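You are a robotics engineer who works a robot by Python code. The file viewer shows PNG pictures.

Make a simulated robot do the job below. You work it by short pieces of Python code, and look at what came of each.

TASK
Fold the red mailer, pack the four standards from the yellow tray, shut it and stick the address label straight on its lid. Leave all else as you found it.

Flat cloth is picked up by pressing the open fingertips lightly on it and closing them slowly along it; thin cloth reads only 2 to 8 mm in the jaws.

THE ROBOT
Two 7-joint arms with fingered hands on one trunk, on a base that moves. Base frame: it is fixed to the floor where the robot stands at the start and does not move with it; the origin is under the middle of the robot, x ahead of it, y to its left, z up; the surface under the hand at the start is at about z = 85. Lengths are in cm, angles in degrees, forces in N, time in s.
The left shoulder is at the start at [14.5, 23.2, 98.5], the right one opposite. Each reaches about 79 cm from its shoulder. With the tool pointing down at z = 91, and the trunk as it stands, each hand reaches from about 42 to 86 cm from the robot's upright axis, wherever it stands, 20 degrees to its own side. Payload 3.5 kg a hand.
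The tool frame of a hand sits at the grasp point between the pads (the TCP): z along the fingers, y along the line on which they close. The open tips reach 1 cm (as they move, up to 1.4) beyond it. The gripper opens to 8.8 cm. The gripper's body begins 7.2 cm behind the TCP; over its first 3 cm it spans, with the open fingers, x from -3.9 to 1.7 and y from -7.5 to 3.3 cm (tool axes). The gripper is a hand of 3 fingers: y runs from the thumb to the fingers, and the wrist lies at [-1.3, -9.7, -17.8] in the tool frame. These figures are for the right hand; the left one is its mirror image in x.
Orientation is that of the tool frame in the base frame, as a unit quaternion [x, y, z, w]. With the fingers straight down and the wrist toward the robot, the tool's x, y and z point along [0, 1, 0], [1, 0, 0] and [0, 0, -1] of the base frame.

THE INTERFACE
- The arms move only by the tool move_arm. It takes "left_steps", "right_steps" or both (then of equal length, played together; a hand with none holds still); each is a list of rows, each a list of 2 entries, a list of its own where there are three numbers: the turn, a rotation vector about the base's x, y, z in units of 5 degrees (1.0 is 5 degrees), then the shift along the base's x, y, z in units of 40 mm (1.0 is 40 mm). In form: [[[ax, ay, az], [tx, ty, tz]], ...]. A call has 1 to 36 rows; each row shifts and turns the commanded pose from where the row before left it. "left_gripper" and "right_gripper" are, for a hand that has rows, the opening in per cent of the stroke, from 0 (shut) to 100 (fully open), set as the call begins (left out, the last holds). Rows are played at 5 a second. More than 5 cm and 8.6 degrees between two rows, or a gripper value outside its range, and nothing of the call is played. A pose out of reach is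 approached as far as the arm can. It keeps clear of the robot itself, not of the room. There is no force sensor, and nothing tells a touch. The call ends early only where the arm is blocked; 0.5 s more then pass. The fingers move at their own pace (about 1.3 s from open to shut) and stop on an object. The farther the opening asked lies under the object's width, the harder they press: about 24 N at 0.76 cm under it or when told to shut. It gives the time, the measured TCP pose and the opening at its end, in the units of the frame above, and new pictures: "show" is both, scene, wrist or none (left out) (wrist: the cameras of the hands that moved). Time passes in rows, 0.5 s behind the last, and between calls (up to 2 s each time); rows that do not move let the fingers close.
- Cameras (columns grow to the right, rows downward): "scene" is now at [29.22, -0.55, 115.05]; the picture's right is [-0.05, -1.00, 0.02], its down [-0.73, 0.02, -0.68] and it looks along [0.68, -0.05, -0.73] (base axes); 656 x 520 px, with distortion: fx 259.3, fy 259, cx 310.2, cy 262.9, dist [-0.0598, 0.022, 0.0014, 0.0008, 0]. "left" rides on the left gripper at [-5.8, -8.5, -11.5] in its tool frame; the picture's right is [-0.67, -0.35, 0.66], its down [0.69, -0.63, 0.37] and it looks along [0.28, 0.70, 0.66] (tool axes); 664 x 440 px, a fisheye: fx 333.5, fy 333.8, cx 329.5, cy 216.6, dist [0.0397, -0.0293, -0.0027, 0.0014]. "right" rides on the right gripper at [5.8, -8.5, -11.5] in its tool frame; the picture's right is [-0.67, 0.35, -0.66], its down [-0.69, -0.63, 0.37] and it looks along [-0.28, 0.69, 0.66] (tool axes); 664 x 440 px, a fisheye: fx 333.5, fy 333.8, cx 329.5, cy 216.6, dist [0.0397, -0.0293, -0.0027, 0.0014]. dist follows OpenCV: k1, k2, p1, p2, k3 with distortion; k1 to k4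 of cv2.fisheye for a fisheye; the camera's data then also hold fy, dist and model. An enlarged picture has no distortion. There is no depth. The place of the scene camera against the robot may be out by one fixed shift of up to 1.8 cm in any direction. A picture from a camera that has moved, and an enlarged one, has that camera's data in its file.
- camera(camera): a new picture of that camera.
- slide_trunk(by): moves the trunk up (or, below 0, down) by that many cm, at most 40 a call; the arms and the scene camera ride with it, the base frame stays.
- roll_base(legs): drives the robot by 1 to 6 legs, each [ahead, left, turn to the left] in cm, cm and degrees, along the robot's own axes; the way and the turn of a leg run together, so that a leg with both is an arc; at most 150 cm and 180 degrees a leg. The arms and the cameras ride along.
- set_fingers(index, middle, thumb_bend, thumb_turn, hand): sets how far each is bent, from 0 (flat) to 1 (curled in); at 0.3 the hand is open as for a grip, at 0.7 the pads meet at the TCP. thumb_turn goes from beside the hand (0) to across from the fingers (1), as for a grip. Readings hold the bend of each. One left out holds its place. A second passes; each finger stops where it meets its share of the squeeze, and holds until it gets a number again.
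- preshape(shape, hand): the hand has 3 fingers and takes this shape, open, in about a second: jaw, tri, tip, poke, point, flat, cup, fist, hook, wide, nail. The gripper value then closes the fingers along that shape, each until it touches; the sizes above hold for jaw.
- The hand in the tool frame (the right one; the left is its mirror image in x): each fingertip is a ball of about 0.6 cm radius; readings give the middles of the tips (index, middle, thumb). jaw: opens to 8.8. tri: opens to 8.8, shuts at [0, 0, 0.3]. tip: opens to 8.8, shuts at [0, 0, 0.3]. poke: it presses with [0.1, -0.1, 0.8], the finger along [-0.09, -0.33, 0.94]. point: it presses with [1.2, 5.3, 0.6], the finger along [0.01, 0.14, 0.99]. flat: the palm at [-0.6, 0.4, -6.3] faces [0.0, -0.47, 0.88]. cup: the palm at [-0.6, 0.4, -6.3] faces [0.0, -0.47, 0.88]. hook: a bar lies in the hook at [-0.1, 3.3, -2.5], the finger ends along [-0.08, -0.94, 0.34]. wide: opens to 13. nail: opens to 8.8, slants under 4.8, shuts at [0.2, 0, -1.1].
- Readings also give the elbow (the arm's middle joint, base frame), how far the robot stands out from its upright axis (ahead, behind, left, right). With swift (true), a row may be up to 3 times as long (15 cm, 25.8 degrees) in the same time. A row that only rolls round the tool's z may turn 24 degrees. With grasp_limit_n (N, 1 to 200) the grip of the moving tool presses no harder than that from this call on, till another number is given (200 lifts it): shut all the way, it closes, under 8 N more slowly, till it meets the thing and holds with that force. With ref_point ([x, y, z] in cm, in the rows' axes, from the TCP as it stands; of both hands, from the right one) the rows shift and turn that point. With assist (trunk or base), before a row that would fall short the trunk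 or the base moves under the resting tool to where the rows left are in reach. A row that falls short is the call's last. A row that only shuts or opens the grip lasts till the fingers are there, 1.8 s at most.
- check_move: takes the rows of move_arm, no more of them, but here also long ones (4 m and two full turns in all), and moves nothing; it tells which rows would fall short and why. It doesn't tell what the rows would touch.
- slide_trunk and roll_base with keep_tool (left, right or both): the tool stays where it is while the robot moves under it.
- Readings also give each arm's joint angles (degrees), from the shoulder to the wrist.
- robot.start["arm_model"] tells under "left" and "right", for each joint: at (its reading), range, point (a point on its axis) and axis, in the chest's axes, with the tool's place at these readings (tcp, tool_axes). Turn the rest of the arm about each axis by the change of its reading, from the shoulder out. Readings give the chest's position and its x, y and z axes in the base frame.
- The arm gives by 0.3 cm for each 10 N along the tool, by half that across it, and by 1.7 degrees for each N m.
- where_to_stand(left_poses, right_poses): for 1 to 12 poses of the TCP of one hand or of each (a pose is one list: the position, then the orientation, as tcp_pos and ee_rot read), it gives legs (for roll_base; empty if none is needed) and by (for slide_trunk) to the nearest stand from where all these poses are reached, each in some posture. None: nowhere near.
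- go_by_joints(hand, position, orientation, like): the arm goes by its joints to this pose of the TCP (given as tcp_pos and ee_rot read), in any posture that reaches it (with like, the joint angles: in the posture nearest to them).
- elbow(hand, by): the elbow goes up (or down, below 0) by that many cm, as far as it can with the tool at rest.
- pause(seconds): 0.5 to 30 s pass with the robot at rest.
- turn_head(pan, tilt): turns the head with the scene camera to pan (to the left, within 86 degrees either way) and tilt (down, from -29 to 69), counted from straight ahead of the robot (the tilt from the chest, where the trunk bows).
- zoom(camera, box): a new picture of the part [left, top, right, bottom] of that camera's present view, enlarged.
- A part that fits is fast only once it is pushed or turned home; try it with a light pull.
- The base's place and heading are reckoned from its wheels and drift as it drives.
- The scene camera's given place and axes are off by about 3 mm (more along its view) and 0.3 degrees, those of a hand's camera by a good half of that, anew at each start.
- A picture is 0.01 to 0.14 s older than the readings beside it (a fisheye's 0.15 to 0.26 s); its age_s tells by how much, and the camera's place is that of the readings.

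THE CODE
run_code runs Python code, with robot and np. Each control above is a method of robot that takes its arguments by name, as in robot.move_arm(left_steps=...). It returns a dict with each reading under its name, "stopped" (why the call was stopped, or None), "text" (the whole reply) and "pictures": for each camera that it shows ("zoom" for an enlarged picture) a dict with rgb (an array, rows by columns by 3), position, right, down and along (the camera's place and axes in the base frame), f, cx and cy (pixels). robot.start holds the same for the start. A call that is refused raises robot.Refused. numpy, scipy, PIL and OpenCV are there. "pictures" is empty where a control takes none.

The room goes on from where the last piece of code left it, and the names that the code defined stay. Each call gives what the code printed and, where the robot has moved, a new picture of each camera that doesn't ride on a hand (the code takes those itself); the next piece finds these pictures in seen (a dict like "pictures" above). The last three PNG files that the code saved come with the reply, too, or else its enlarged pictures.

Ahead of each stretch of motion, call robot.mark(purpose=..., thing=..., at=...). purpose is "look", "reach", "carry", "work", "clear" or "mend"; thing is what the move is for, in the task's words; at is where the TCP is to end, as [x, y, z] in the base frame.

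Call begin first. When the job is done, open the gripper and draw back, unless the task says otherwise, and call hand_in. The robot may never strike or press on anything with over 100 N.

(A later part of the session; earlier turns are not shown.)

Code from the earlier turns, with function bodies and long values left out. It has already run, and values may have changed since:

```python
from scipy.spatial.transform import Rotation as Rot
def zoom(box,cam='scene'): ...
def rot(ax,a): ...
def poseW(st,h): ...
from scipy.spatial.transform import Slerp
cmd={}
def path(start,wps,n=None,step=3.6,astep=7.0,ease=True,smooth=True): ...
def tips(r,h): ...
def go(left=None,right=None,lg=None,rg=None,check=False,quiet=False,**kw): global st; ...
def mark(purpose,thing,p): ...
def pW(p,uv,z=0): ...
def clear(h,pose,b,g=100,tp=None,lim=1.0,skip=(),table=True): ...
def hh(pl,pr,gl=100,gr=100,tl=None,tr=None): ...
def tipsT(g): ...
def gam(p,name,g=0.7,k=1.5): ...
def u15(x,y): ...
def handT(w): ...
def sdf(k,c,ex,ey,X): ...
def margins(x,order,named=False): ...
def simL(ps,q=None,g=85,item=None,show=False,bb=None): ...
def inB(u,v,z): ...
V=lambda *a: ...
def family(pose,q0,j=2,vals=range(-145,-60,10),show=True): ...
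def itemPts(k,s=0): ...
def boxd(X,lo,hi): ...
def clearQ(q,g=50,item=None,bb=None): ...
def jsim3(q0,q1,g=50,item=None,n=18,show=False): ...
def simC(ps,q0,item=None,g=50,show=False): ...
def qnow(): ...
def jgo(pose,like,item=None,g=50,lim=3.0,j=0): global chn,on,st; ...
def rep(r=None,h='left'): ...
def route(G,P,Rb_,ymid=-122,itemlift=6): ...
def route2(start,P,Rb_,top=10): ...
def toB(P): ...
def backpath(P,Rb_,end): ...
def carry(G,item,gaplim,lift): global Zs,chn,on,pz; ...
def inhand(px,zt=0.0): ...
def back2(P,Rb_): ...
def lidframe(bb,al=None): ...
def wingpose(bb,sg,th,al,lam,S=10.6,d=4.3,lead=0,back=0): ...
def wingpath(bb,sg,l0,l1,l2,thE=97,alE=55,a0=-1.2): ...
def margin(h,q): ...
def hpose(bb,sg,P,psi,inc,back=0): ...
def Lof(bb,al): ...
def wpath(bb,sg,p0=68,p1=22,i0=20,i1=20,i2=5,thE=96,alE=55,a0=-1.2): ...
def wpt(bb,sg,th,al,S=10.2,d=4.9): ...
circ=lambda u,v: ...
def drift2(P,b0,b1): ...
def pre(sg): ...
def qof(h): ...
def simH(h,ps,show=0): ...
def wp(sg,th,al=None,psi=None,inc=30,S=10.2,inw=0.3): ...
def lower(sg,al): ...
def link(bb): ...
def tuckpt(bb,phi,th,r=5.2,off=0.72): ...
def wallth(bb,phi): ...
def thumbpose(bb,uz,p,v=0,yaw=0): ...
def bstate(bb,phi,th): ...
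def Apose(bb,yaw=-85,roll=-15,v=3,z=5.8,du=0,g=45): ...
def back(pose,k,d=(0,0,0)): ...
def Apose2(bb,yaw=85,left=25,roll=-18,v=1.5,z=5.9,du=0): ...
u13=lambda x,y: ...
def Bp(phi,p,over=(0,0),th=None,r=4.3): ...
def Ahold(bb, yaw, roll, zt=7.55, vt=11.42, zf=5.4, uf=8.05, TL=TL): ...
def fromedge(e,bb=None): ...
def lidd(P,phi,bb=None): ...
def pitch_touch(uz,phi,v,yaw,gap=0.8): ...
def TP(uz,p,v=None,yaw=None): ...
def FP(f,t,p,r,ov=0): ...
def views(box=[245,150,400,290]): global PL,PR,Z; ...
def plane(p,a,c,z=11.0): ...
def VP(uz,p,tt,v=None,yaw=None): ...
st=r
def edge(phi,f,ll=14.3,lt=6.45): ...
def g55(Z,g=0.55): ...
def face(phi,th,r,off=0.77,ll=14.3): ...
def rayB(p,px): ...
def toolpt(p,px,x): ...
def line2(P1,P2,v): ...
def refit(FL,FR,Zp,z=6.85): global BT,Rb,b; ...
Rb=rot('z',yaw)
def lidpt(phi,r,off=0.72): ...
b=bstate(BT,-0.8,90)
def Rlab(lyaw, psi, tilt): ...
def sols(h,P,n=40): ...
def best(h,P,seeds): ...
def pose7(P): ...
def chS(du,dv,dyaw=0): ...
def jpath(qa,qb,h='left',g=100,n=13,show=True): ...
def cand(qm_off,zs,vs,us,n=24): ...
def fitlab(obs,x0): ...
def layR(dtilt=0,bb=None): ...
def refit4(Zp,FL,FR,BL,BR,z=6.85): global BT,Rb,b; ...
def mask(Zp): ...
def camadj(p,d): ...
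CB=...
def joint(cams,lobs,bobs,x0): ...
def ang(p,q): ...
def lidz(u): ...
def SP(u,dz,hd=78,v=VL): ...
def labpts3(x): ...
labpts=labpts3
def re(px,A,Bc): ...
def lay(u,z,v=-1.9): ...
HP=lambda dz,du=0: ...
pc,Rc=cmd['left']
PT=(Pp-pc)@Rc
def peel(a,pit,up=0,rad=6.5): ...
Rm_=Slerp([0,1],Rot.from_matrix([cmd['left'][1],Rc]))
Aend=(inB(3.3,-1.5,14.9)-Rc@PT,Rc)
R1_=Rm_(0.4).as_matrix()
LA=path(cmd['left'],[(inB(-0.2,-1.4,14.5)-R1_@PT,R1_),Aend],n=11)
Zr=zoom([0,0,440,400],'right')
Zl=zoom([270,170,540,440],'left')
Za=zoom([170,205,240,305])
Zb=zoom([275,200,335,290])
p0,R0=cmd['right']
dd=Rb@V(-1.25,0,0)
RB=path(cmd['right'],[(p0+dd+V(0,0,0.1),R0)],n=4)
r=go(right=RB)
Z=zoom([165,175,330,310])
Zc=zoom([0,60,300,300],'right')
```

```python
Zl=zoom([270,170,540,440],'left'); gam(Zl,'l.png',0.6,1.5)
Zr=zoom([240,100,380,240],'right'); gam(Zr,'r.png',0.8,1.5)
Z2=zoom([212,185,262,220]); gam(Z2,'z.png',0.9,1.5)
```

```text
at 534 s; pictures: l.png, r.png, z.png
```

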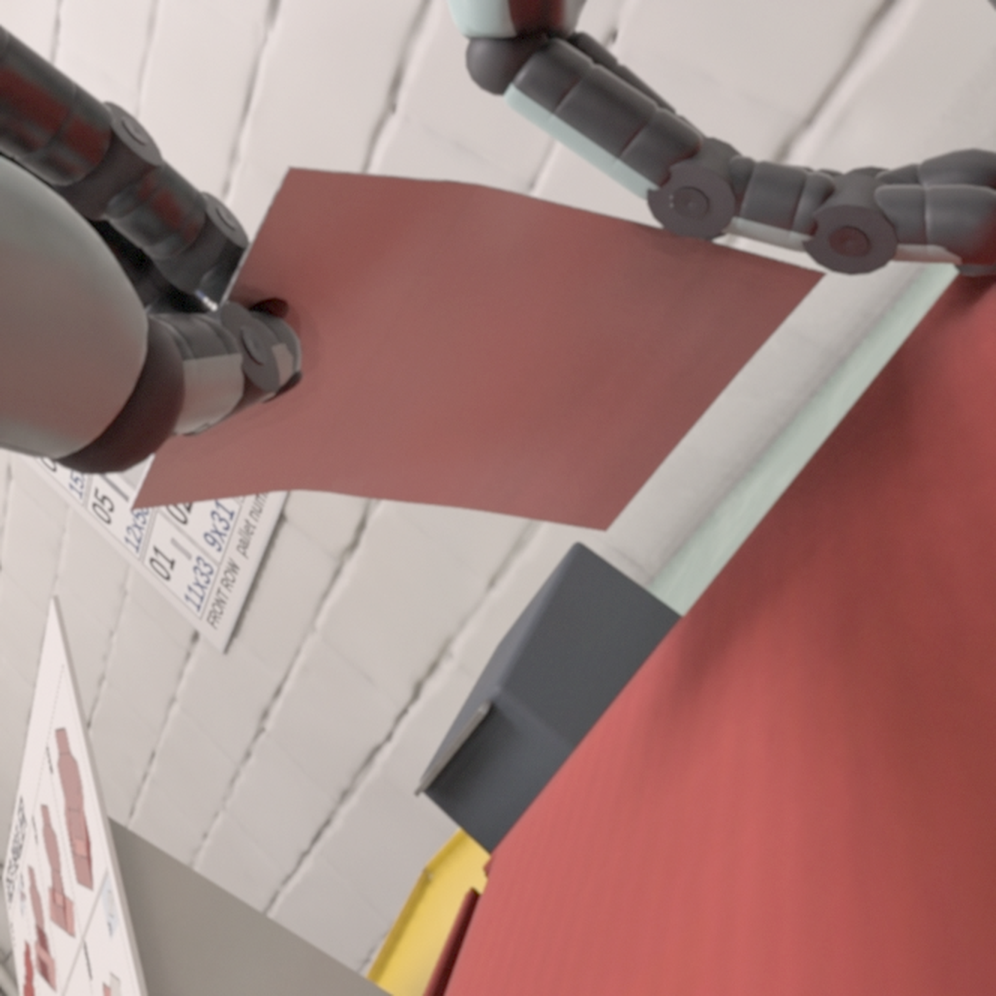

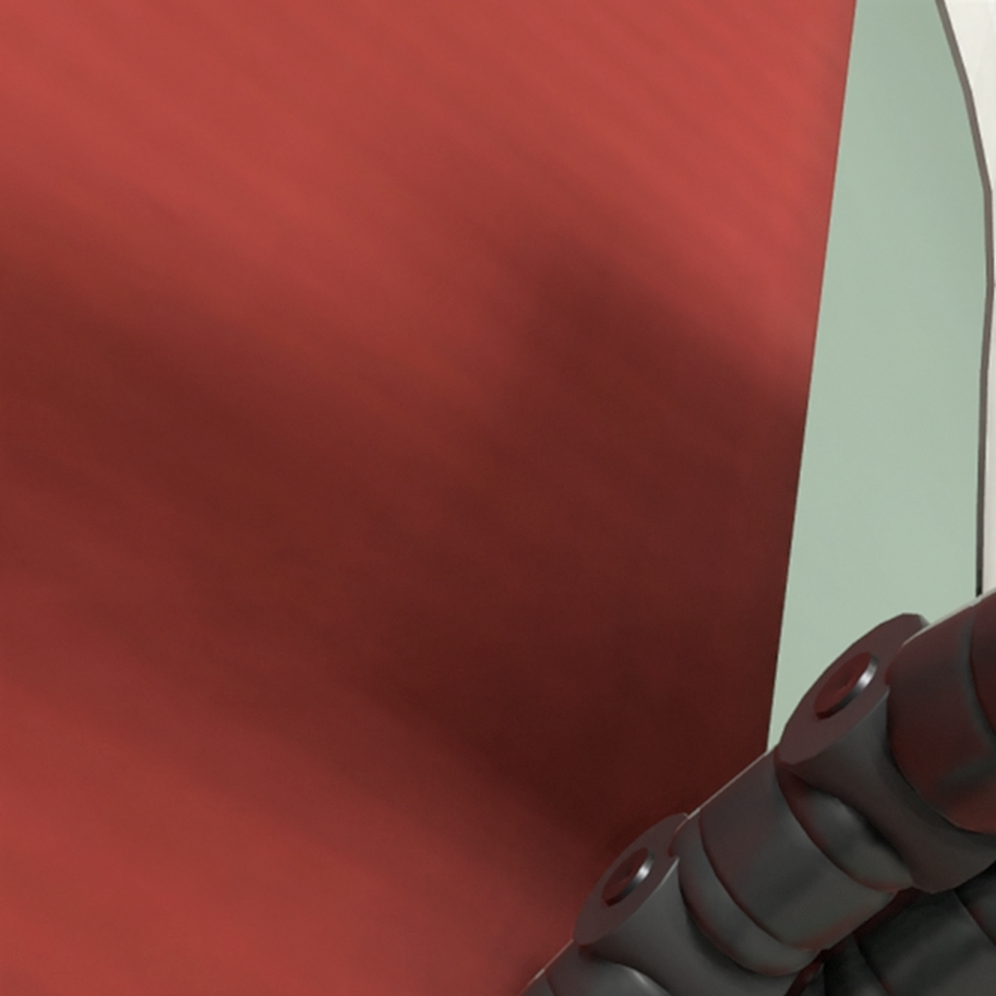

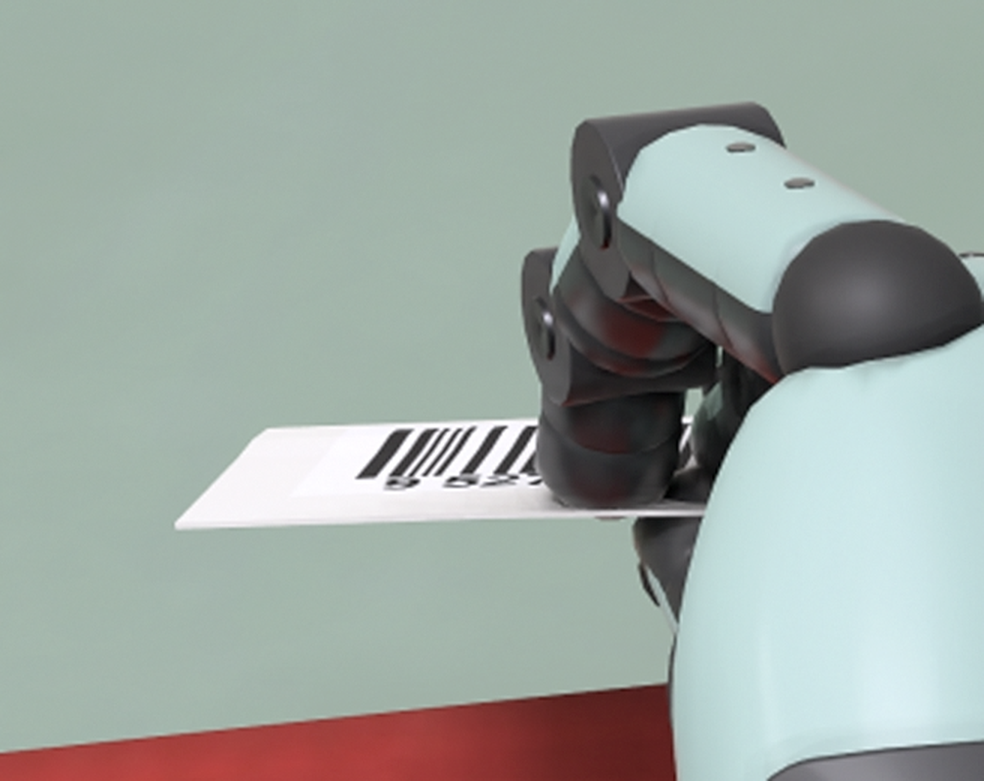

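```python
lobs=[(0,0,(289,167),1),(0,1,(131,510),1),(0,6,(825,274),1),(0,7,(607,530),1),(0,2,(478,183),.4),(0,3,(300,489),.4),(1,1,re((175,526),Z2,Z),1),(1,3,re((266,429),Z2,Z),.5)]
bobs=[(1,'FL',(111,660),1),(1,'FR',(909,560),1),(1,'BL',(176,295),1)]
xs=joint([Zl,Z],lobs,bobs,np.array([0.3,-1.6,15.4,-4,2,33,45,47]))
print(labpts(xs[:8]).round(2).tolist())
Pw=np.array([inB(*p) for p in labpts(xs[:8])]); pc,Rc=cmd['left']; LT=(Pw-pc)@Rc
K=(LT[2]+LT[3])/2; FE=(LT[6]+LT[7])/2
Rlay=Rb@rot('u',-xs[4])@rot('z',-xs[3])@Rb.T@Rc
Ah=(inB(6.4,-1.9,8.0)-Rlay@FE,Rlay)
LA=path(cmd['left'],[(0.5*(pc+Ah[0])+V(0,0,0.4),Slerp([0,1],Rot.from_matrix([Rc,Rlay]))(0.5).as_matrix()),Ah],n=8)
p0,R0=cmd['right']
RB=path(cmd['right'],[(p0+V(0,0,1.5),R0),(p0+Rb@V(1.5,-0.3,3.0),R0),SP(11.5,3.4,v=-6.0)],n=8)
print(toB(Ah[0]).round(2),[hh(a,c,0,25) for a,c in zip(LA[1::2],RB[1::2])]); simH('left',LA); simH('right',RB)
for a,c in zip(LA[1::2],RB[1::2]): print(toB(a[0]+LT[6]@a[1].T).round(1),toB(c[0]+tipsT(25)[0]@c[1].T).round(1))
```

```text
res 0.02 lab [ 0.69 -0.59 15.32 -3.62  2.84 27.8  41.74 44.53] cams [ 0.09 -0.01  0.08  0.03  0.05 -0.01  0.08 -0.03  0.13 -0.02  0.13  0.07]
[[0.45, -4.38, 15.14], [0.93, 3.2, 15.51], [3.85, -4.5, 13.34], [4.33, 3.07, 13.72], [6.73, -4.56, 10.78], [7.21, 3.02, 11.16], [9.48, -4.6, 8.09], [9.95, 2.98, 8.46]]
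[-1.97 -2.48 14.95] [(np.float64(4.8), 'idx', 'palm'), (np.float64(7.2), 'idx', 'palm'), (np.float64(9.3), 'idx', 'palm'), (np.float64(9.8), 'idx', 'cam')]
left 8 err 0.0 margin 20 dq 1.0 card 20.2 end [  53.   21.  -61.  123.   -8. -141.  100.]
right 8 err 0.0 margin 31 dq 9.0 card 33.7 end [ 94.   9. -30.  33. 107. -97. -23.]
[ 8.8 -4.8  8.3] [ 6.2 -6.7  8.7]
[ 7.9 -5.2  8.4] [ 8.  -7.  10.1]
[ 7.  -5.5  8.3] [ 9.8 -5.9 10.8]
[ 6.4 -5.7  8. ] [11.3 -4.2 11. ]
at 534 s; pictures: none, as the robot has not moved
```

```python
RB=path(cmd['right'],[(p0+Rb@V(0,-0.3,1.3),R0),(p0+Rb@V(1.2,-1.5,2.6),R0),SP(10.5,3.4,v=-8.0),SP(11.0,3.6,v=-5.5)],n=9)
LA=[cmd['left']]+LA
simH('right',RB)
mark('carry','address label',Ah[0])
r=go(LA,RB); print(r['left_fingertips'])
Z=zoom([165,175,330,310]); gam(Z,'z.png',0.8,1.5)
Zr=zoom([20,0,400,380],'right'); gam(Zr,'r.png',0.8,1.5)
Zl=zoom([270,170,540,440],'left'); gam(Zl,'l.png',0.6,1.5)
```

```text
right 9 err 0.0 margin 32 dq 8.0 card 33.3 end [ 93.   9. -30.  37. 107. -97. -20.]
left tcp [-8.87 -2.59 14.94] err [-0.02  0.06 -0.01] aerr [0.2 0.  0.1] gap 0.0 bend [0.71, 0.71, 0.69, 1.0] elbow [-30.  14.   4.] q [  52.   21.  -61.  123.   -9. -140.   99.]
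    tips [[-8.4, -2.8, 14.95], [-9.1, -1.56, 15.27], [-9.12, -2.46, 14.34]]
right tcp [ 4.34 -2.22 11.61] err [-0.01 -0.13  0.14] aerr [ 0.2  0.1 -0. ] gap 2.28 bend [0.6, 0.6, 0.59, 1.0] elbow [-16. -29.  23.] q [ 93.  10. -30.  38. 107. -97. -20.]
    tips [[3.75, -0.59, 11.32], [5.11, -0.41, 11.44], [4.42, -3.87, 11.34]]
t 535.9 chest [-53.22 -16.99  25.42]
[[-0.42, 0.22, 0.21], [1.03, 0.22, 0.32], [0.09, -0.64, 0.13]]
at 536 s; pictures: scene, z.png, r.png, l.png
```

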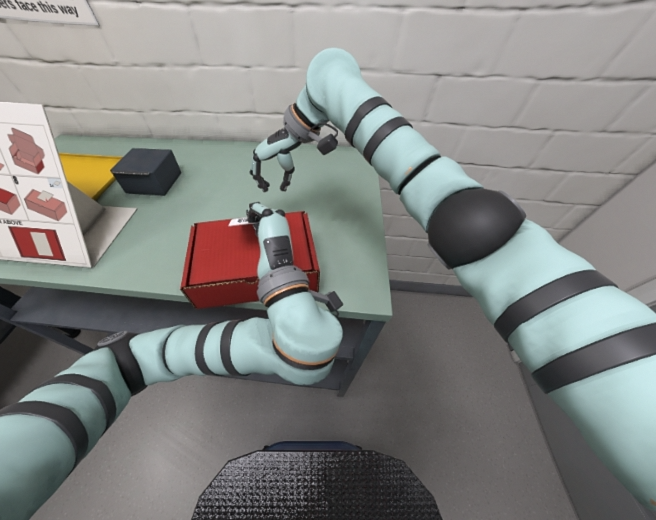

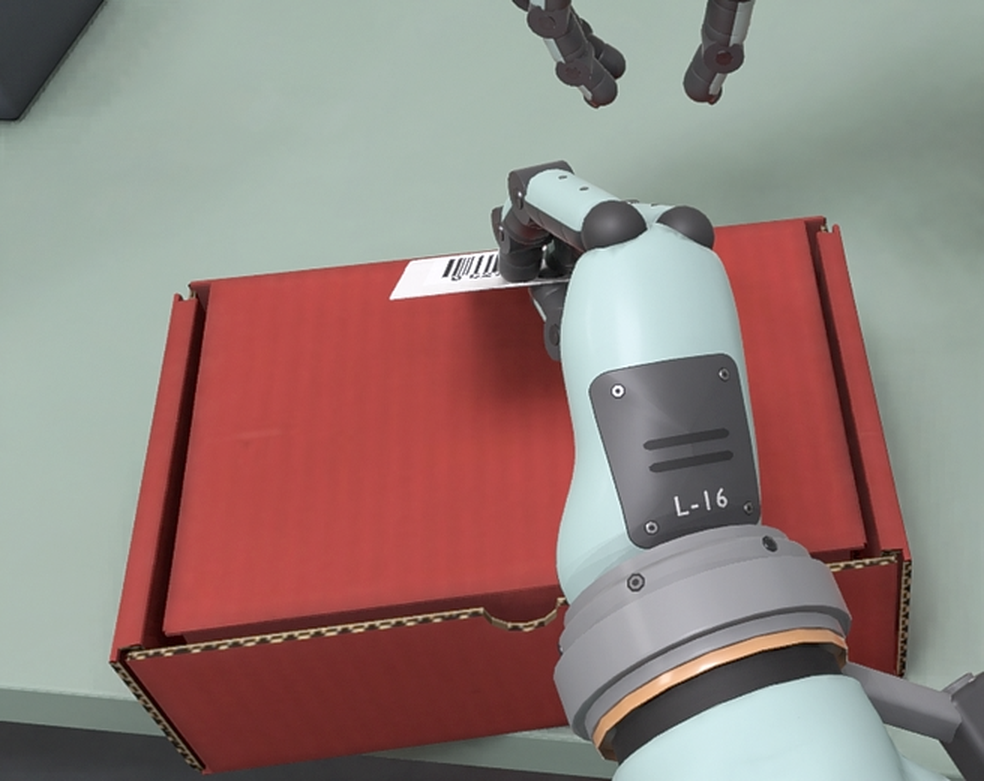

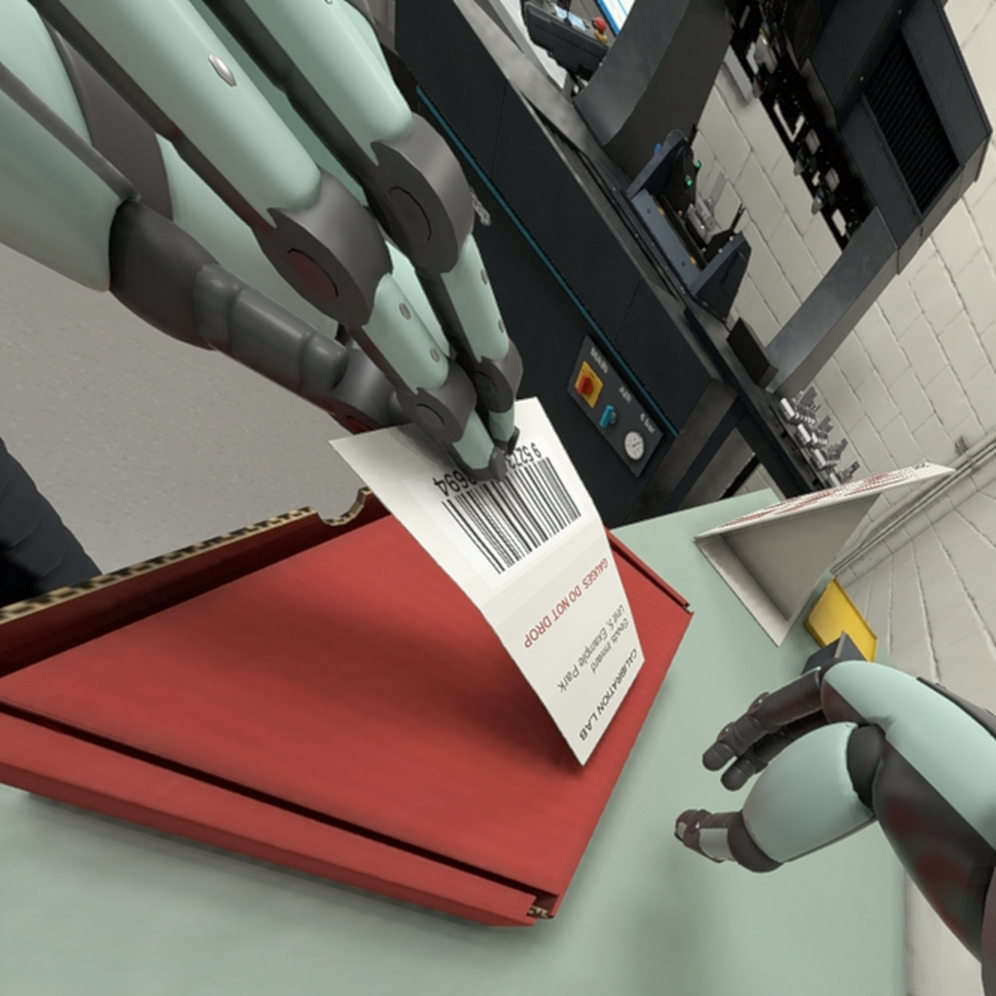

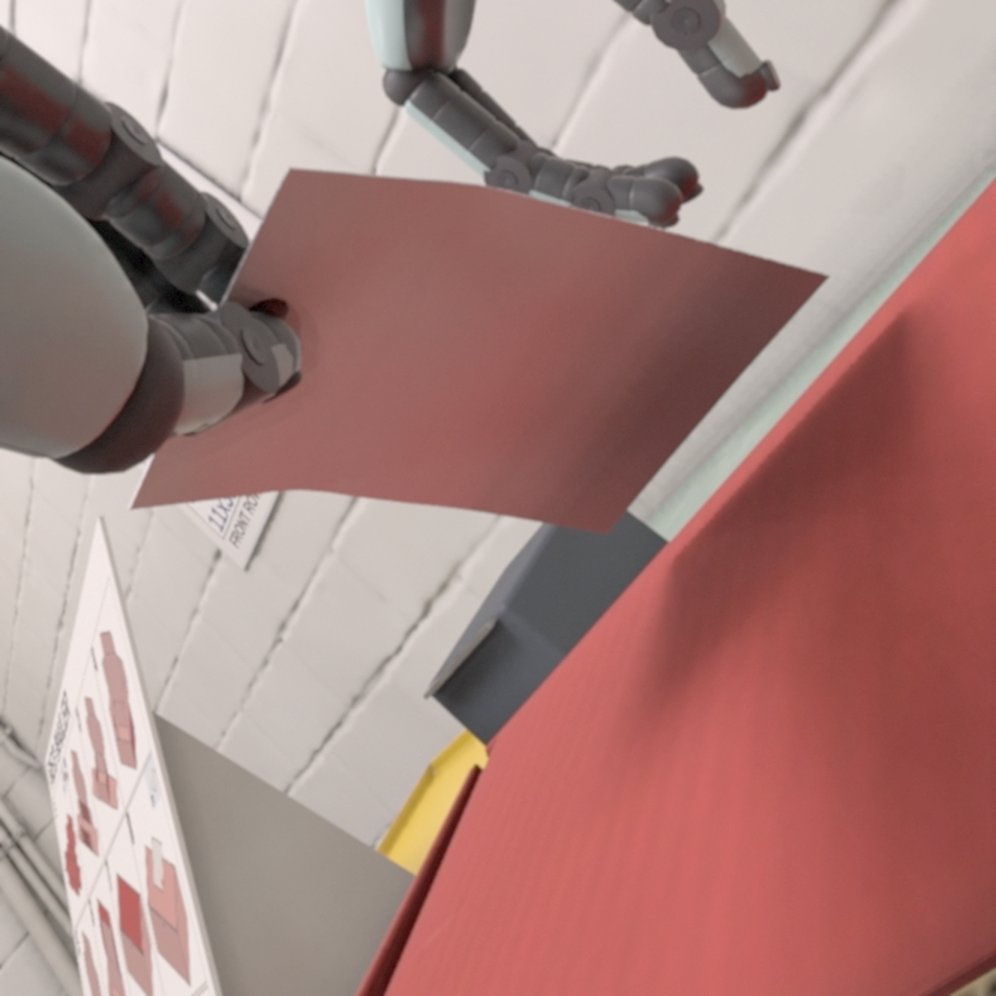

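```python
refit4(Z,(111,661),(911,560),(176,295),(837,226))
print([toB(pW(Z,u15(*c),6.85)).round(2) for c in ((190,282),(824,217))],[toB(pW(Zr,u15(*c),6.85)).round(2) for c in ((693,611),(554,916))])
CB['WL']=(8.08,11.25,6.85); CB['WR']=(8.08,-11.25,6.85)
lobs=[(0,0,(290,169),1),(0,1,(131,509),1),(0,6,(829,276),1),(0,7,(611,533),1),(0,2,(480,185),.4),(0,3,(301,489),.4),(1,1,(389,300),1),(1,3,(410,261),.4),(2,0,(329,441),1),(2,1,(538,398),1),(2,6,(583,766),1),(2,7,(644,661),1),(2,2,(477,604),.4),(2,3,(602,519),.4)]
bobs=[(1,'FL',(111,661),1),(1,'FR',(911,560),1),(1,'BL',(176,295),1),(1,'BR',(837,226),1),(2,'WL',(693,611),1),(2,'WR',(554,916),1),(2,'BR',(534,925),.6),(0,'WL',(489,745),.6),(0,'BL',(477,766),.4)]
for LL,LW in ((11.5,7.5),(11.6,7.65),(11.55,7.6)):
    xs=joint([Zl,Z,Zr],lobs,bobs,np.array([-2.6,-1.9,15.1,0,0,28,42,45]))
    print(labpts(xs[:8]).round(2).tolist())
```

```text
shift [-0.01 -0.03] yaw 15.54 15.66 size 23.33 15.05
[array([ 8.12, 11.26,  6.85]), array([  8.07, -11.24,   6.85])] [array([ 8.11, 11.41,  6.85]), array([  8.15, -11.3 ,   6.85])]
res 0.08 lab [-2.76 -1.82 15.11 -1.31  0.7  27.81 35.63 51.81] cams [ 0.09  0.12  0.28  0.28  0.03 -0.22  0.07 -0.02  0.16  0.02  0.19  0.01 -0.08  0.11 -0.21 -0.05 -0.27  0.  ]
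[[-2.85, -5.57, 15.07], [-2.68, 1.93, 15.16], [0.54, -5.63, 13.28], [0.71, 1.87, 13.37], [3.66, -5.67, 11.05], [3.83, 1.83, 11.14], [6.03, -5.69, 8.03], [6.2, 1.81, 8.12]]
res 0.09 lab [-2.72 -1.82 15.08 -1.15  0.72 27.95 33.8  53.97] cams [-0.03  0.01  0.1   0.5  -0.22 -0.12  0.06  0.14  0.18 -0.14  0.19 -0.08  0.02 -0.02 -0.3   0.33 -0.05  0.07]
[[-2.8, -5.65, 15.03], [-2.65, 2.0, 15.13], [0.61, -5.69, 13.22], [0.77, 1.96, 13.31], [3.83, -5.73, 11.07], [3.98, 1.92, 11.16], [6.1, -5.73, 7.94], [6.26, 1.91, 8.04]]
res 0.08 lab [-2.74 -1.82 15.09 -1.2   0.71 27.9  35.04 52.6 ] cams [ 0.01  0.05  0.16  0.42 -0.14 -0.15  0.07  0.09  0.17 -0.08  0.19 -0.05 -0.02  0.02 -0.27  0.2  -0.13  0.05]
[[-2.82, -5.62, 15.04], [-2.66, 1.98, 15.14], [0.59, -5.67, 13.24], [0.75, 1.93, 13.34], [3.74, -5.71, 11.03], [3.9, 1.89, 11.13], [6.08, -5.72, 7.97], [6.24, 1.88, 8.07]]
at 536 s; pictures: none, as the robot has not moved
```

```python
Pw=np.array([inB(*p) for p in labpts(xs[:8])]); pc,Rc=cmd['left']; LT=(Pw-pc)@Rc
K=(LT[2]+LT[3])/2; FE=(LT[6]+LT[7])/2
Rlay=Rb@rot('u',-0.7)@rot('z',1.2)@Rb.T@Rc
d=toB(Rlay@(K-FE)+inB(0,0,0)); rad=7.65; a0=np.degrees(np.arctan2(d[2],-d[0])); print(d.round(2),a0)
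UF=6.4
def lay(a,up=0,du=0,dv=0): return (inB(UF+du-rad*np.cos(np.radians(a)),-1.9+dv,6.83+up+rad*np.sin(np.radians(a)))-Rlay@K,Rlay)
LA=path(cmd['left'],[lay(a0,0.6),lay(a0)],n=3)+[lay(a) for a in (39,33,27,21.5,17.5,16)]
simH('left',LA)
mark('carry','address label',LA[-1][0])
r=go(LA); print(r['left_fingertips'],toB(tips(r,'left')).round(2).tolist())
Z=zoom([165,190,330,315]); gam(Z,'z.png',0.8,1.5)
Zr=zoom([60,100,340,380],'right'); gam(Zr,'r.png',0.8,1.5)
Zl=zoom([270,170,470,370],'left'); gam(Zl,'l.png',0.6,1.5)
```

```text
[-5.49 -0.    5.27] 43.82073920315244
left 9 err 0.0 margin 22 dq 1.0 card 22.9 end [  47.   19.  -65.  120.  -14. -141.  105.]
left tcp [-10.34  -3.27  10.69] err [ 0.04 -0.14  0.08] aerr [0.1 0.  0.2] gap 0.0 bend [0.71, 0.71, 0.69, 1.0] elbow [-33.  14.   2.] q [  48.   20.  -65.  120.  -14. -142.  106.]
    tips [[-9.86, -3.47, 10.7], [-10.59, -2.25, 11.01], [-10.59, -3.16, 10.09]]
right tcp [ 4.36 -2.25 11.6 ] err [ 0.   -0.16  0.13] aerr [ 0.3 -0.  -0. ] gap 2.28 bend [0.6, 0.6, 0.59, 1.0] elbow [-16. -29.  23.] q [ 93.  10. -30.  38. 107. -97. -20.]
    tips [[3.76, -0.61, 11.31], [5.13, -0.44, 11.43], [4.43, -3.9, 11.33]]
t 538.2 chest [-53.21 -17.01  25.39]
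[[-0.42, 0.22, 0.21], [1.03, 0.22, 0.32], [0.09, -0.64, 0.13]] [[-3.15, -2.98, 10.7], [-3.52, -1.61, 11.01], [-3.77, -2.48, 10.09]]
at 538 s; pictures: scene, z.png, r.png, l.png
```

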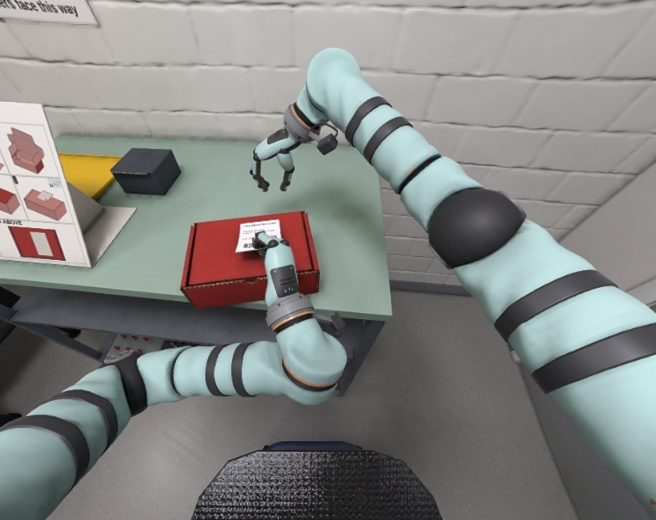

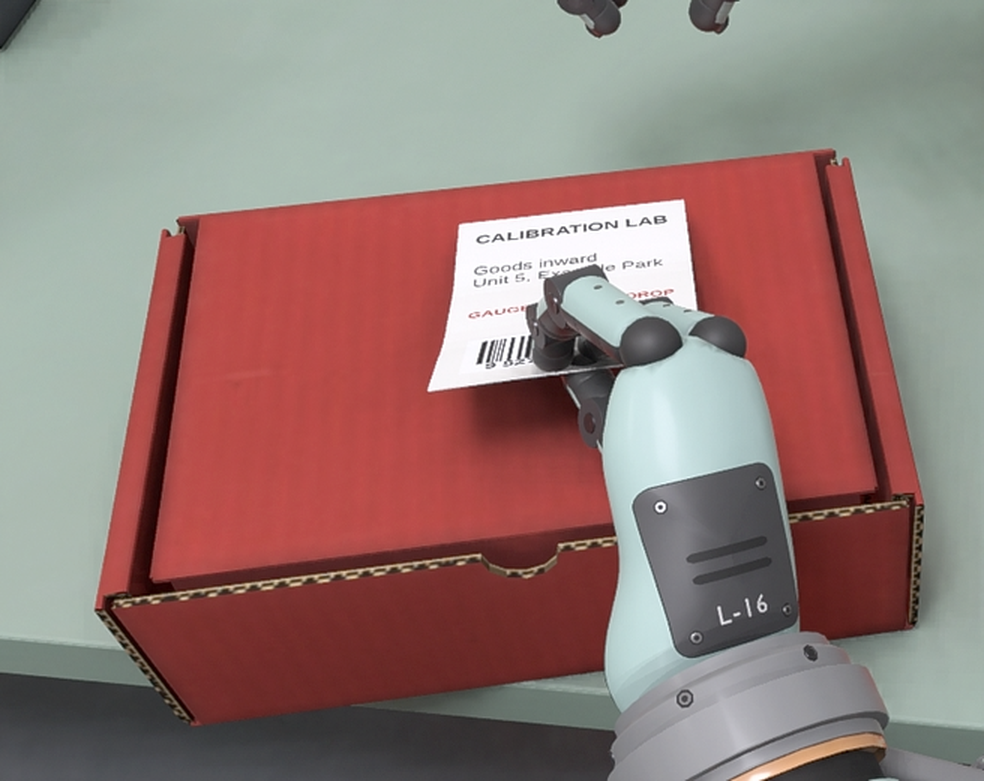

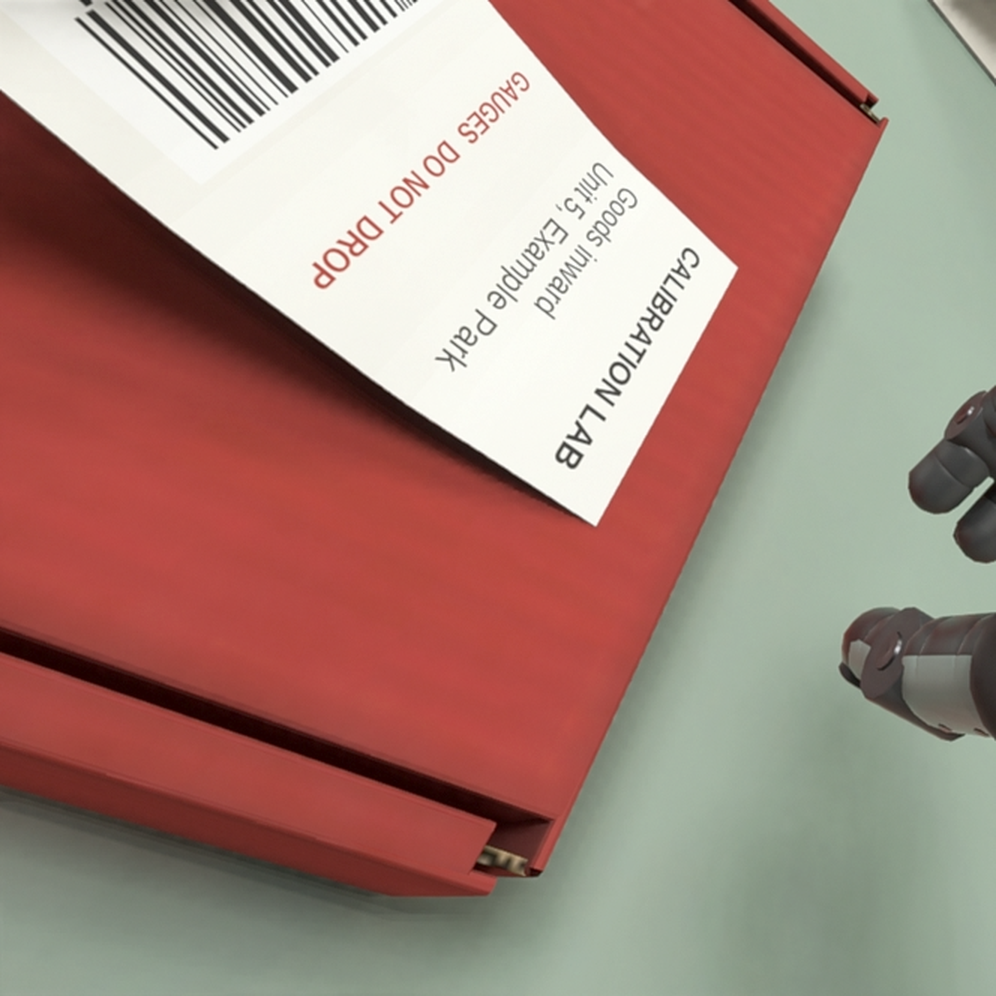

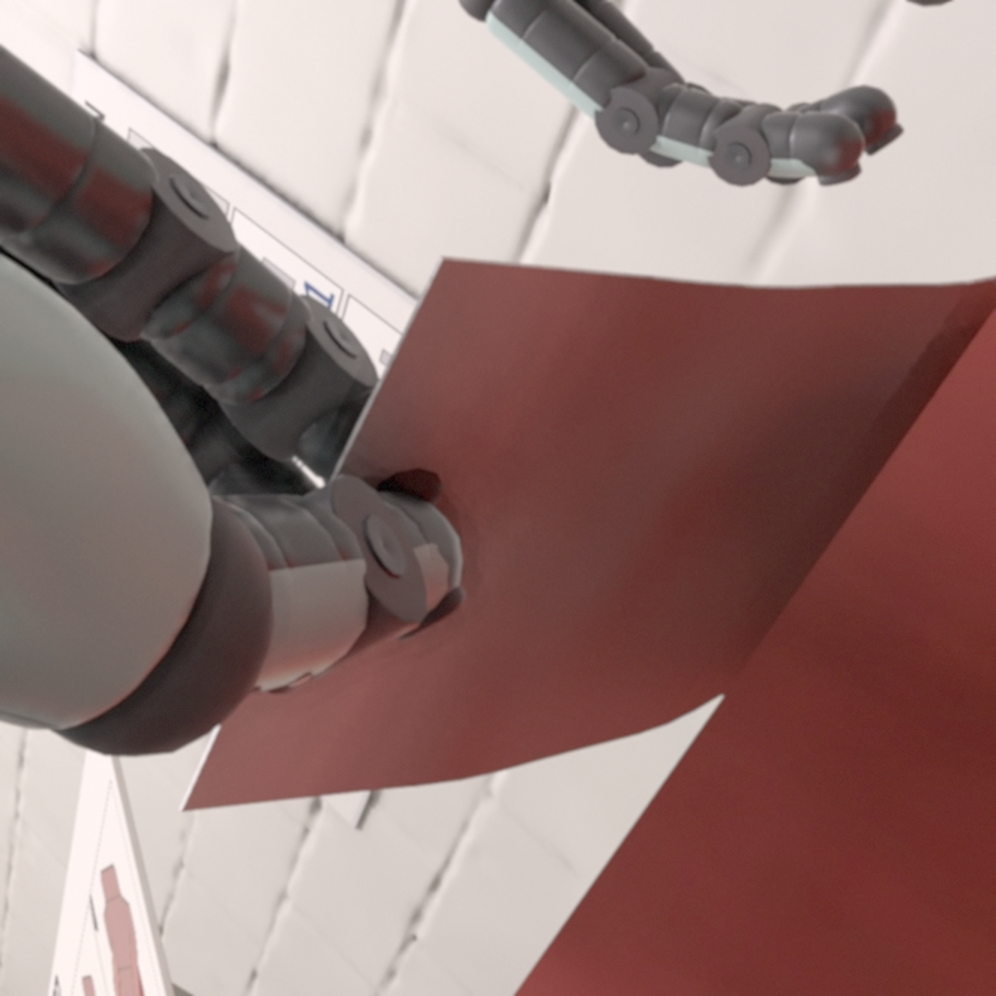

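```python
P={k:toB(pW(Z,u15(*px),z)) for k,px,z in [('FL',(459,224),6.85),('FR',(683,200),6.85),('bl',(178,218),6.85),('br',(833,150),6.85)]}
print({k:v.round(2)[:2].tolist() for k,v in P.items()},ang(P['FR'],P['FL'])-90,ang(P['br'],P['bl'])-90)
P={k:toB(pW(Zr,u15(*px),z)) for k,px,z in [('FL',(739,267),6.85),('FR',(596,526),6.85),('bl',(888,121),6.85),('br',(543,872),6.85)]}
print({k:v.round(2)[:2].tolist() for k,v in P.items()},ang(P['FR'],P['FL'])-90,ang(P['br'],P['bl'])-90)
lobs=[(0,0,(443,258),1),(0,1,(182,810),1),(1,1,(428,391),1),(1,7,(459,224),1),(1,6,(683,200),1),(2,6,(596,526),1),(2,7,(739,267),1),(0,3,(470,777),.3),(0,2,(760,287),.3)]
bobs=[(1,'FL',(96,609),1),(1,'FR',(924,507),1),(1,'BL',(162,231),1),(1,'BR',(847,159),1),(2,'WL',(888,121),1),(2,'WR',(543,872),1)]
x2=joint([Zl,Z,Zr],lobs,bobs,np.array([-4.3,-1.9,10.7,0,0,28,20,10])); print(labpts(x2[:8]).round(2).tolist())
```

```text
{'FL': [6.32, 1.83], 'FR': [6.33, -5.76], 'bl': [8.08, 11.27], 'br': [8.06, -11.21]} 0.06999999999999318 -0.030000000000001137
{'FL': [6.28, 1.92], 'FR': [6.27, -5.82], 'bl': [8.22, 11.29], 'br': [8.15, -11.34]} -0.030000000000001137 -0.1700000000000017
res 0.05 lab [-4.39 -2.06 10.86  0.19  0.06 28.51 30.52  0.91] cams [ 0.09  0.09  0.36  0.14 -0.07  0.02  0.19  0.08  0.22 -0.11  0.31 -0.06 -0.02  0.1  -0.06 -0.06  0.03  0.14]
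[[-4.37, -5.86, 10.86], [-4.4, 1.74, 10.87], [-0.99, -5.84, 9.02], [-1.02, 1.76, 9.03], [2.33, -5.83, 7.07], [2.3, 1.77, 7.07], [6.17, -5.82, 7.0], [6.15, 1.78, 7.01]]
at 538 s; pictures: none, as the robot has not moved
```

```python
LA=[lay(a) for a in (13.5,9.5,5.5,2.2,0.3,-0.4)]
RB=path(cmd['right'],[SP(6.0,2.6,v=-2.6),SP(4.4,1.2),SP(4.3,0.35)],n=8)
RB+=[SP(4.3,-0.1),SP(4.3,-0.45),SP(4.3,-0.45),SP(4.3,-0.45),SP(4.3,0.3),SP(3.4,0.9),SP(1.8,0.9),SP(1.0,0.35),SP(1.0,-0.1),SP(1.0,-0.42),SP(1.0,-0.42)]
print(clear('left',LA[-1],dict(b,z=-0.35),0,tp=st['left_fingertips'],lim=1.2),[hh(LA[min(i,5)],RB[i],0,35) for i in (3,6,9,15,18)]); simH('left',LA); simH('right',RB)
mark('work','address label',RB[-1][0])
r=go(LA,RB,rg=35); print(r['left_fingertips'],toB(tips(r,'left')).round(2).tolist(),toB(tips(r,'right')).round(2).tolist())
Z=zoom([165,190,330,315]); gam(Z,'z.png',0.8,1.5)
Zr=zoom([130,90,440,400],'right'); gam(Zr,'r.png',0.8,1.5)
```

```text
{'th/F': 0.66, 'idxtip/L': 1.09, 'th/L': 0.51, 'thtip/L': 0.47, 'th/T': 0.69} [(np.float64(8.9), 'idx', 'thtip'), (np.float64(5.8), 'idxtip', 'th'), (np.float64(5.5), 'idx', 'th'), (np.float64(2.5), 'idx', 'th'), (np.float64(2.3), 'idx', 'th')]
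left 6 err 0.0 margin 22 dq 1.0 card 24.3 end [  45.   20.  -67.  118.  -15. -141.  108.]
right 19 err 0.0 margin 33 dq 6.0 card 31.2 end [ 76.  15. -38.  79. 101. -95.   5.]
left tcp [-10.62  -3.22   8.43] err [ 0.05  0.   -0.02] aerr [0. 0. 0.] gap 0.0 bend [0.71, 0.71, 0.68, 1.0] elbow [-33.  14.   1.] q [  45.   20.  -67.  117.  -16. -141.  108.]
    tips [[-10.14, -3.41, 8.44], [-10.86, -2.19, 8.75], [-10.79, -3.17, 7.73]]
right tcp [-6.29 -1.46  7.63] err [-0.03 -0.13  0.36] aerr [ 0.1  0.1 -0. ] gap 3.03 bend [0.56, 0.56, 0.57, 1.0] elbow [-17. -36.  15.] q [ 76.  16. -38.  79. 101. -95.   5.]
    tips [[-6.93, 0.62, 7.32], [-5.44, 0.68, 7.35], [-6.12, -3.69, 7.26]]
t 542.0 chest [-53.27 -16.9   25.33]
[[-0.42, 0.22, 0.21], [1.03, 0.22, 0.32], [-0.03, -0.7, 0.18]] [[-3.4, -2.84, 8.44], [-3.77, -1.48, 8.75], [-3.96, -2.44, 7.73]] [[0.77, 0.18, 7.32], [2.22, -0.17, 7.35], [0.39, -4.19, 7.26]]
at 542 s; pictures: scene, z.png, r.png
```

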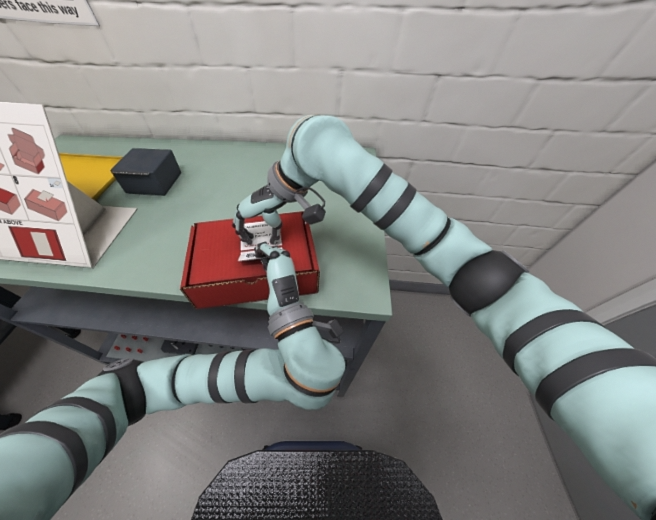

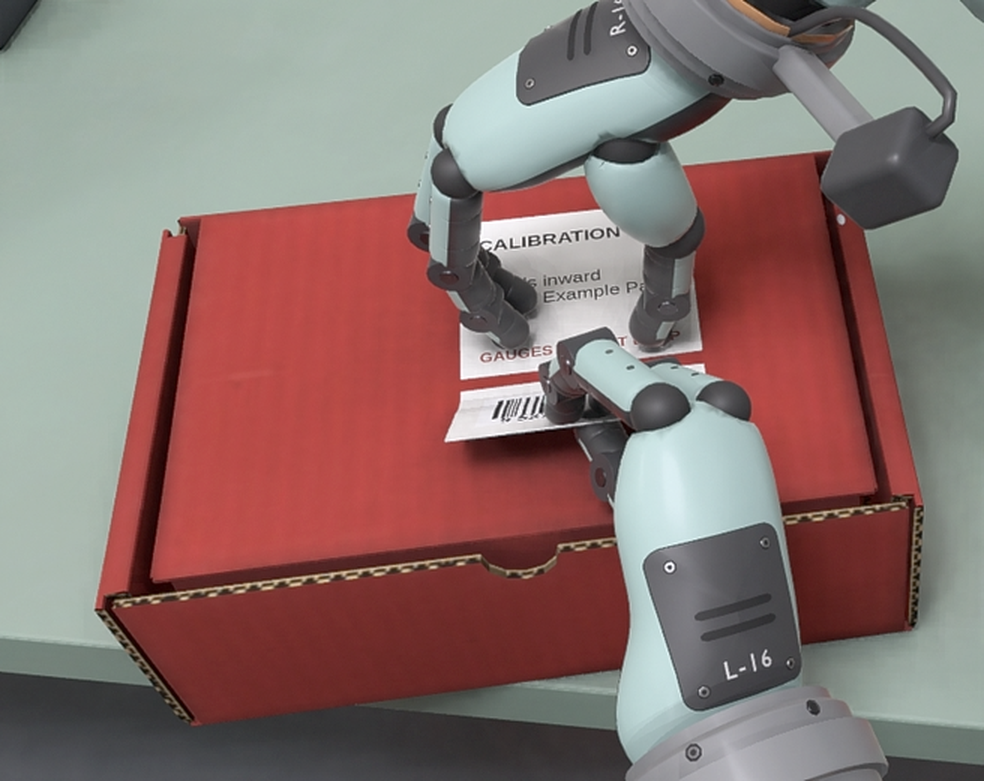

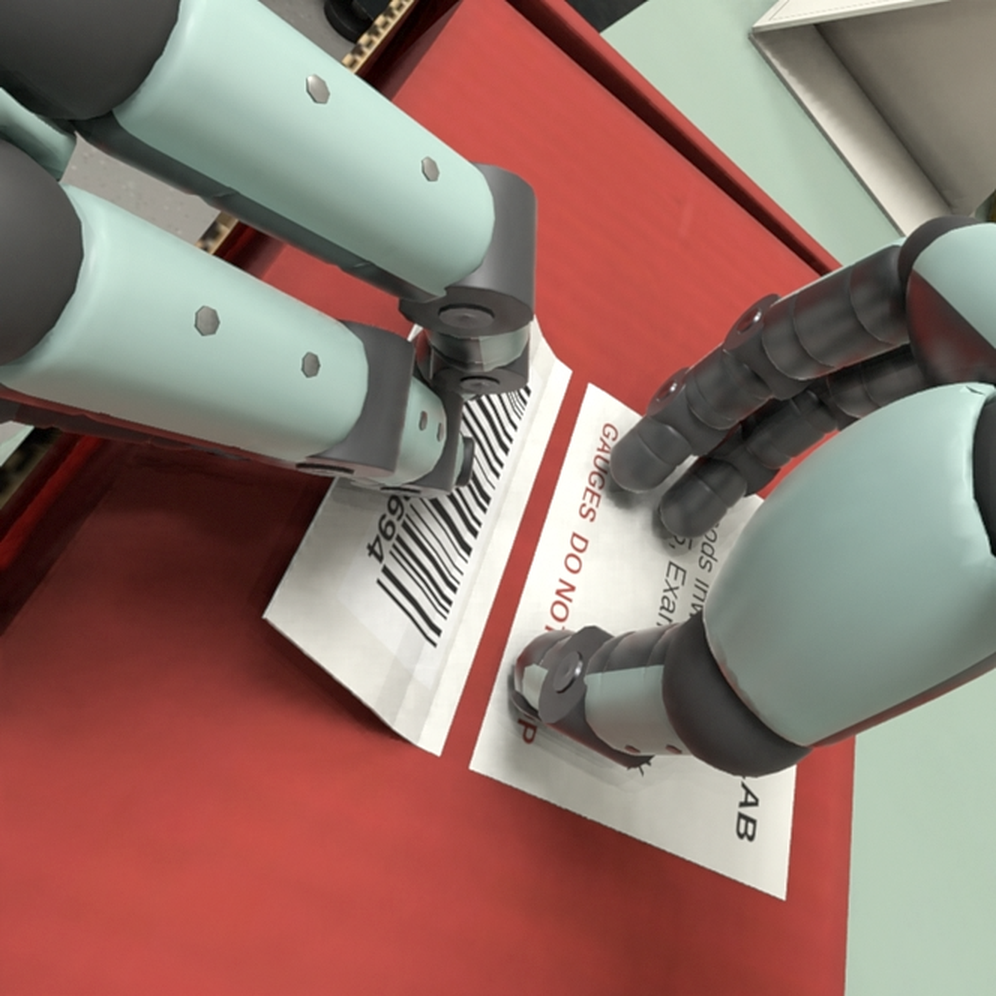

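```python
mark('clear','address label',cmd['left'][0])
r=robot.set_fingers(index=0.58,middle=0.58,hand='left'); st=r; print(r['left_fingertips'],r['left_bend'],toB(tips(r,'left')).round(2).tolist())
Z=zoom([220,225,300,285]); gam(Z,'z.png',0.8,1.5)
Zr=zoom([130,90,440,400],'right'); gam(Zr,'r.png',0.8,1.5)
print(hh(poseW(st,'left'),poseW(st,'right'),30,35))
```

```text
[[-0.21, 1.35, 0.39], [1.13, 1.59, 0.46], [-0.03, -0.7, 0.18]] [0.62, 0.59, 0.68, 1.0] [[-2.86, -2.68, 9.46], [-3.13, -1.45, 9.97], [-4.01, -2.45, 7.76]]
(np.float64(1.7), 'idx', 'th')
at 543 s; pictures: scene, z.png, r.png
```

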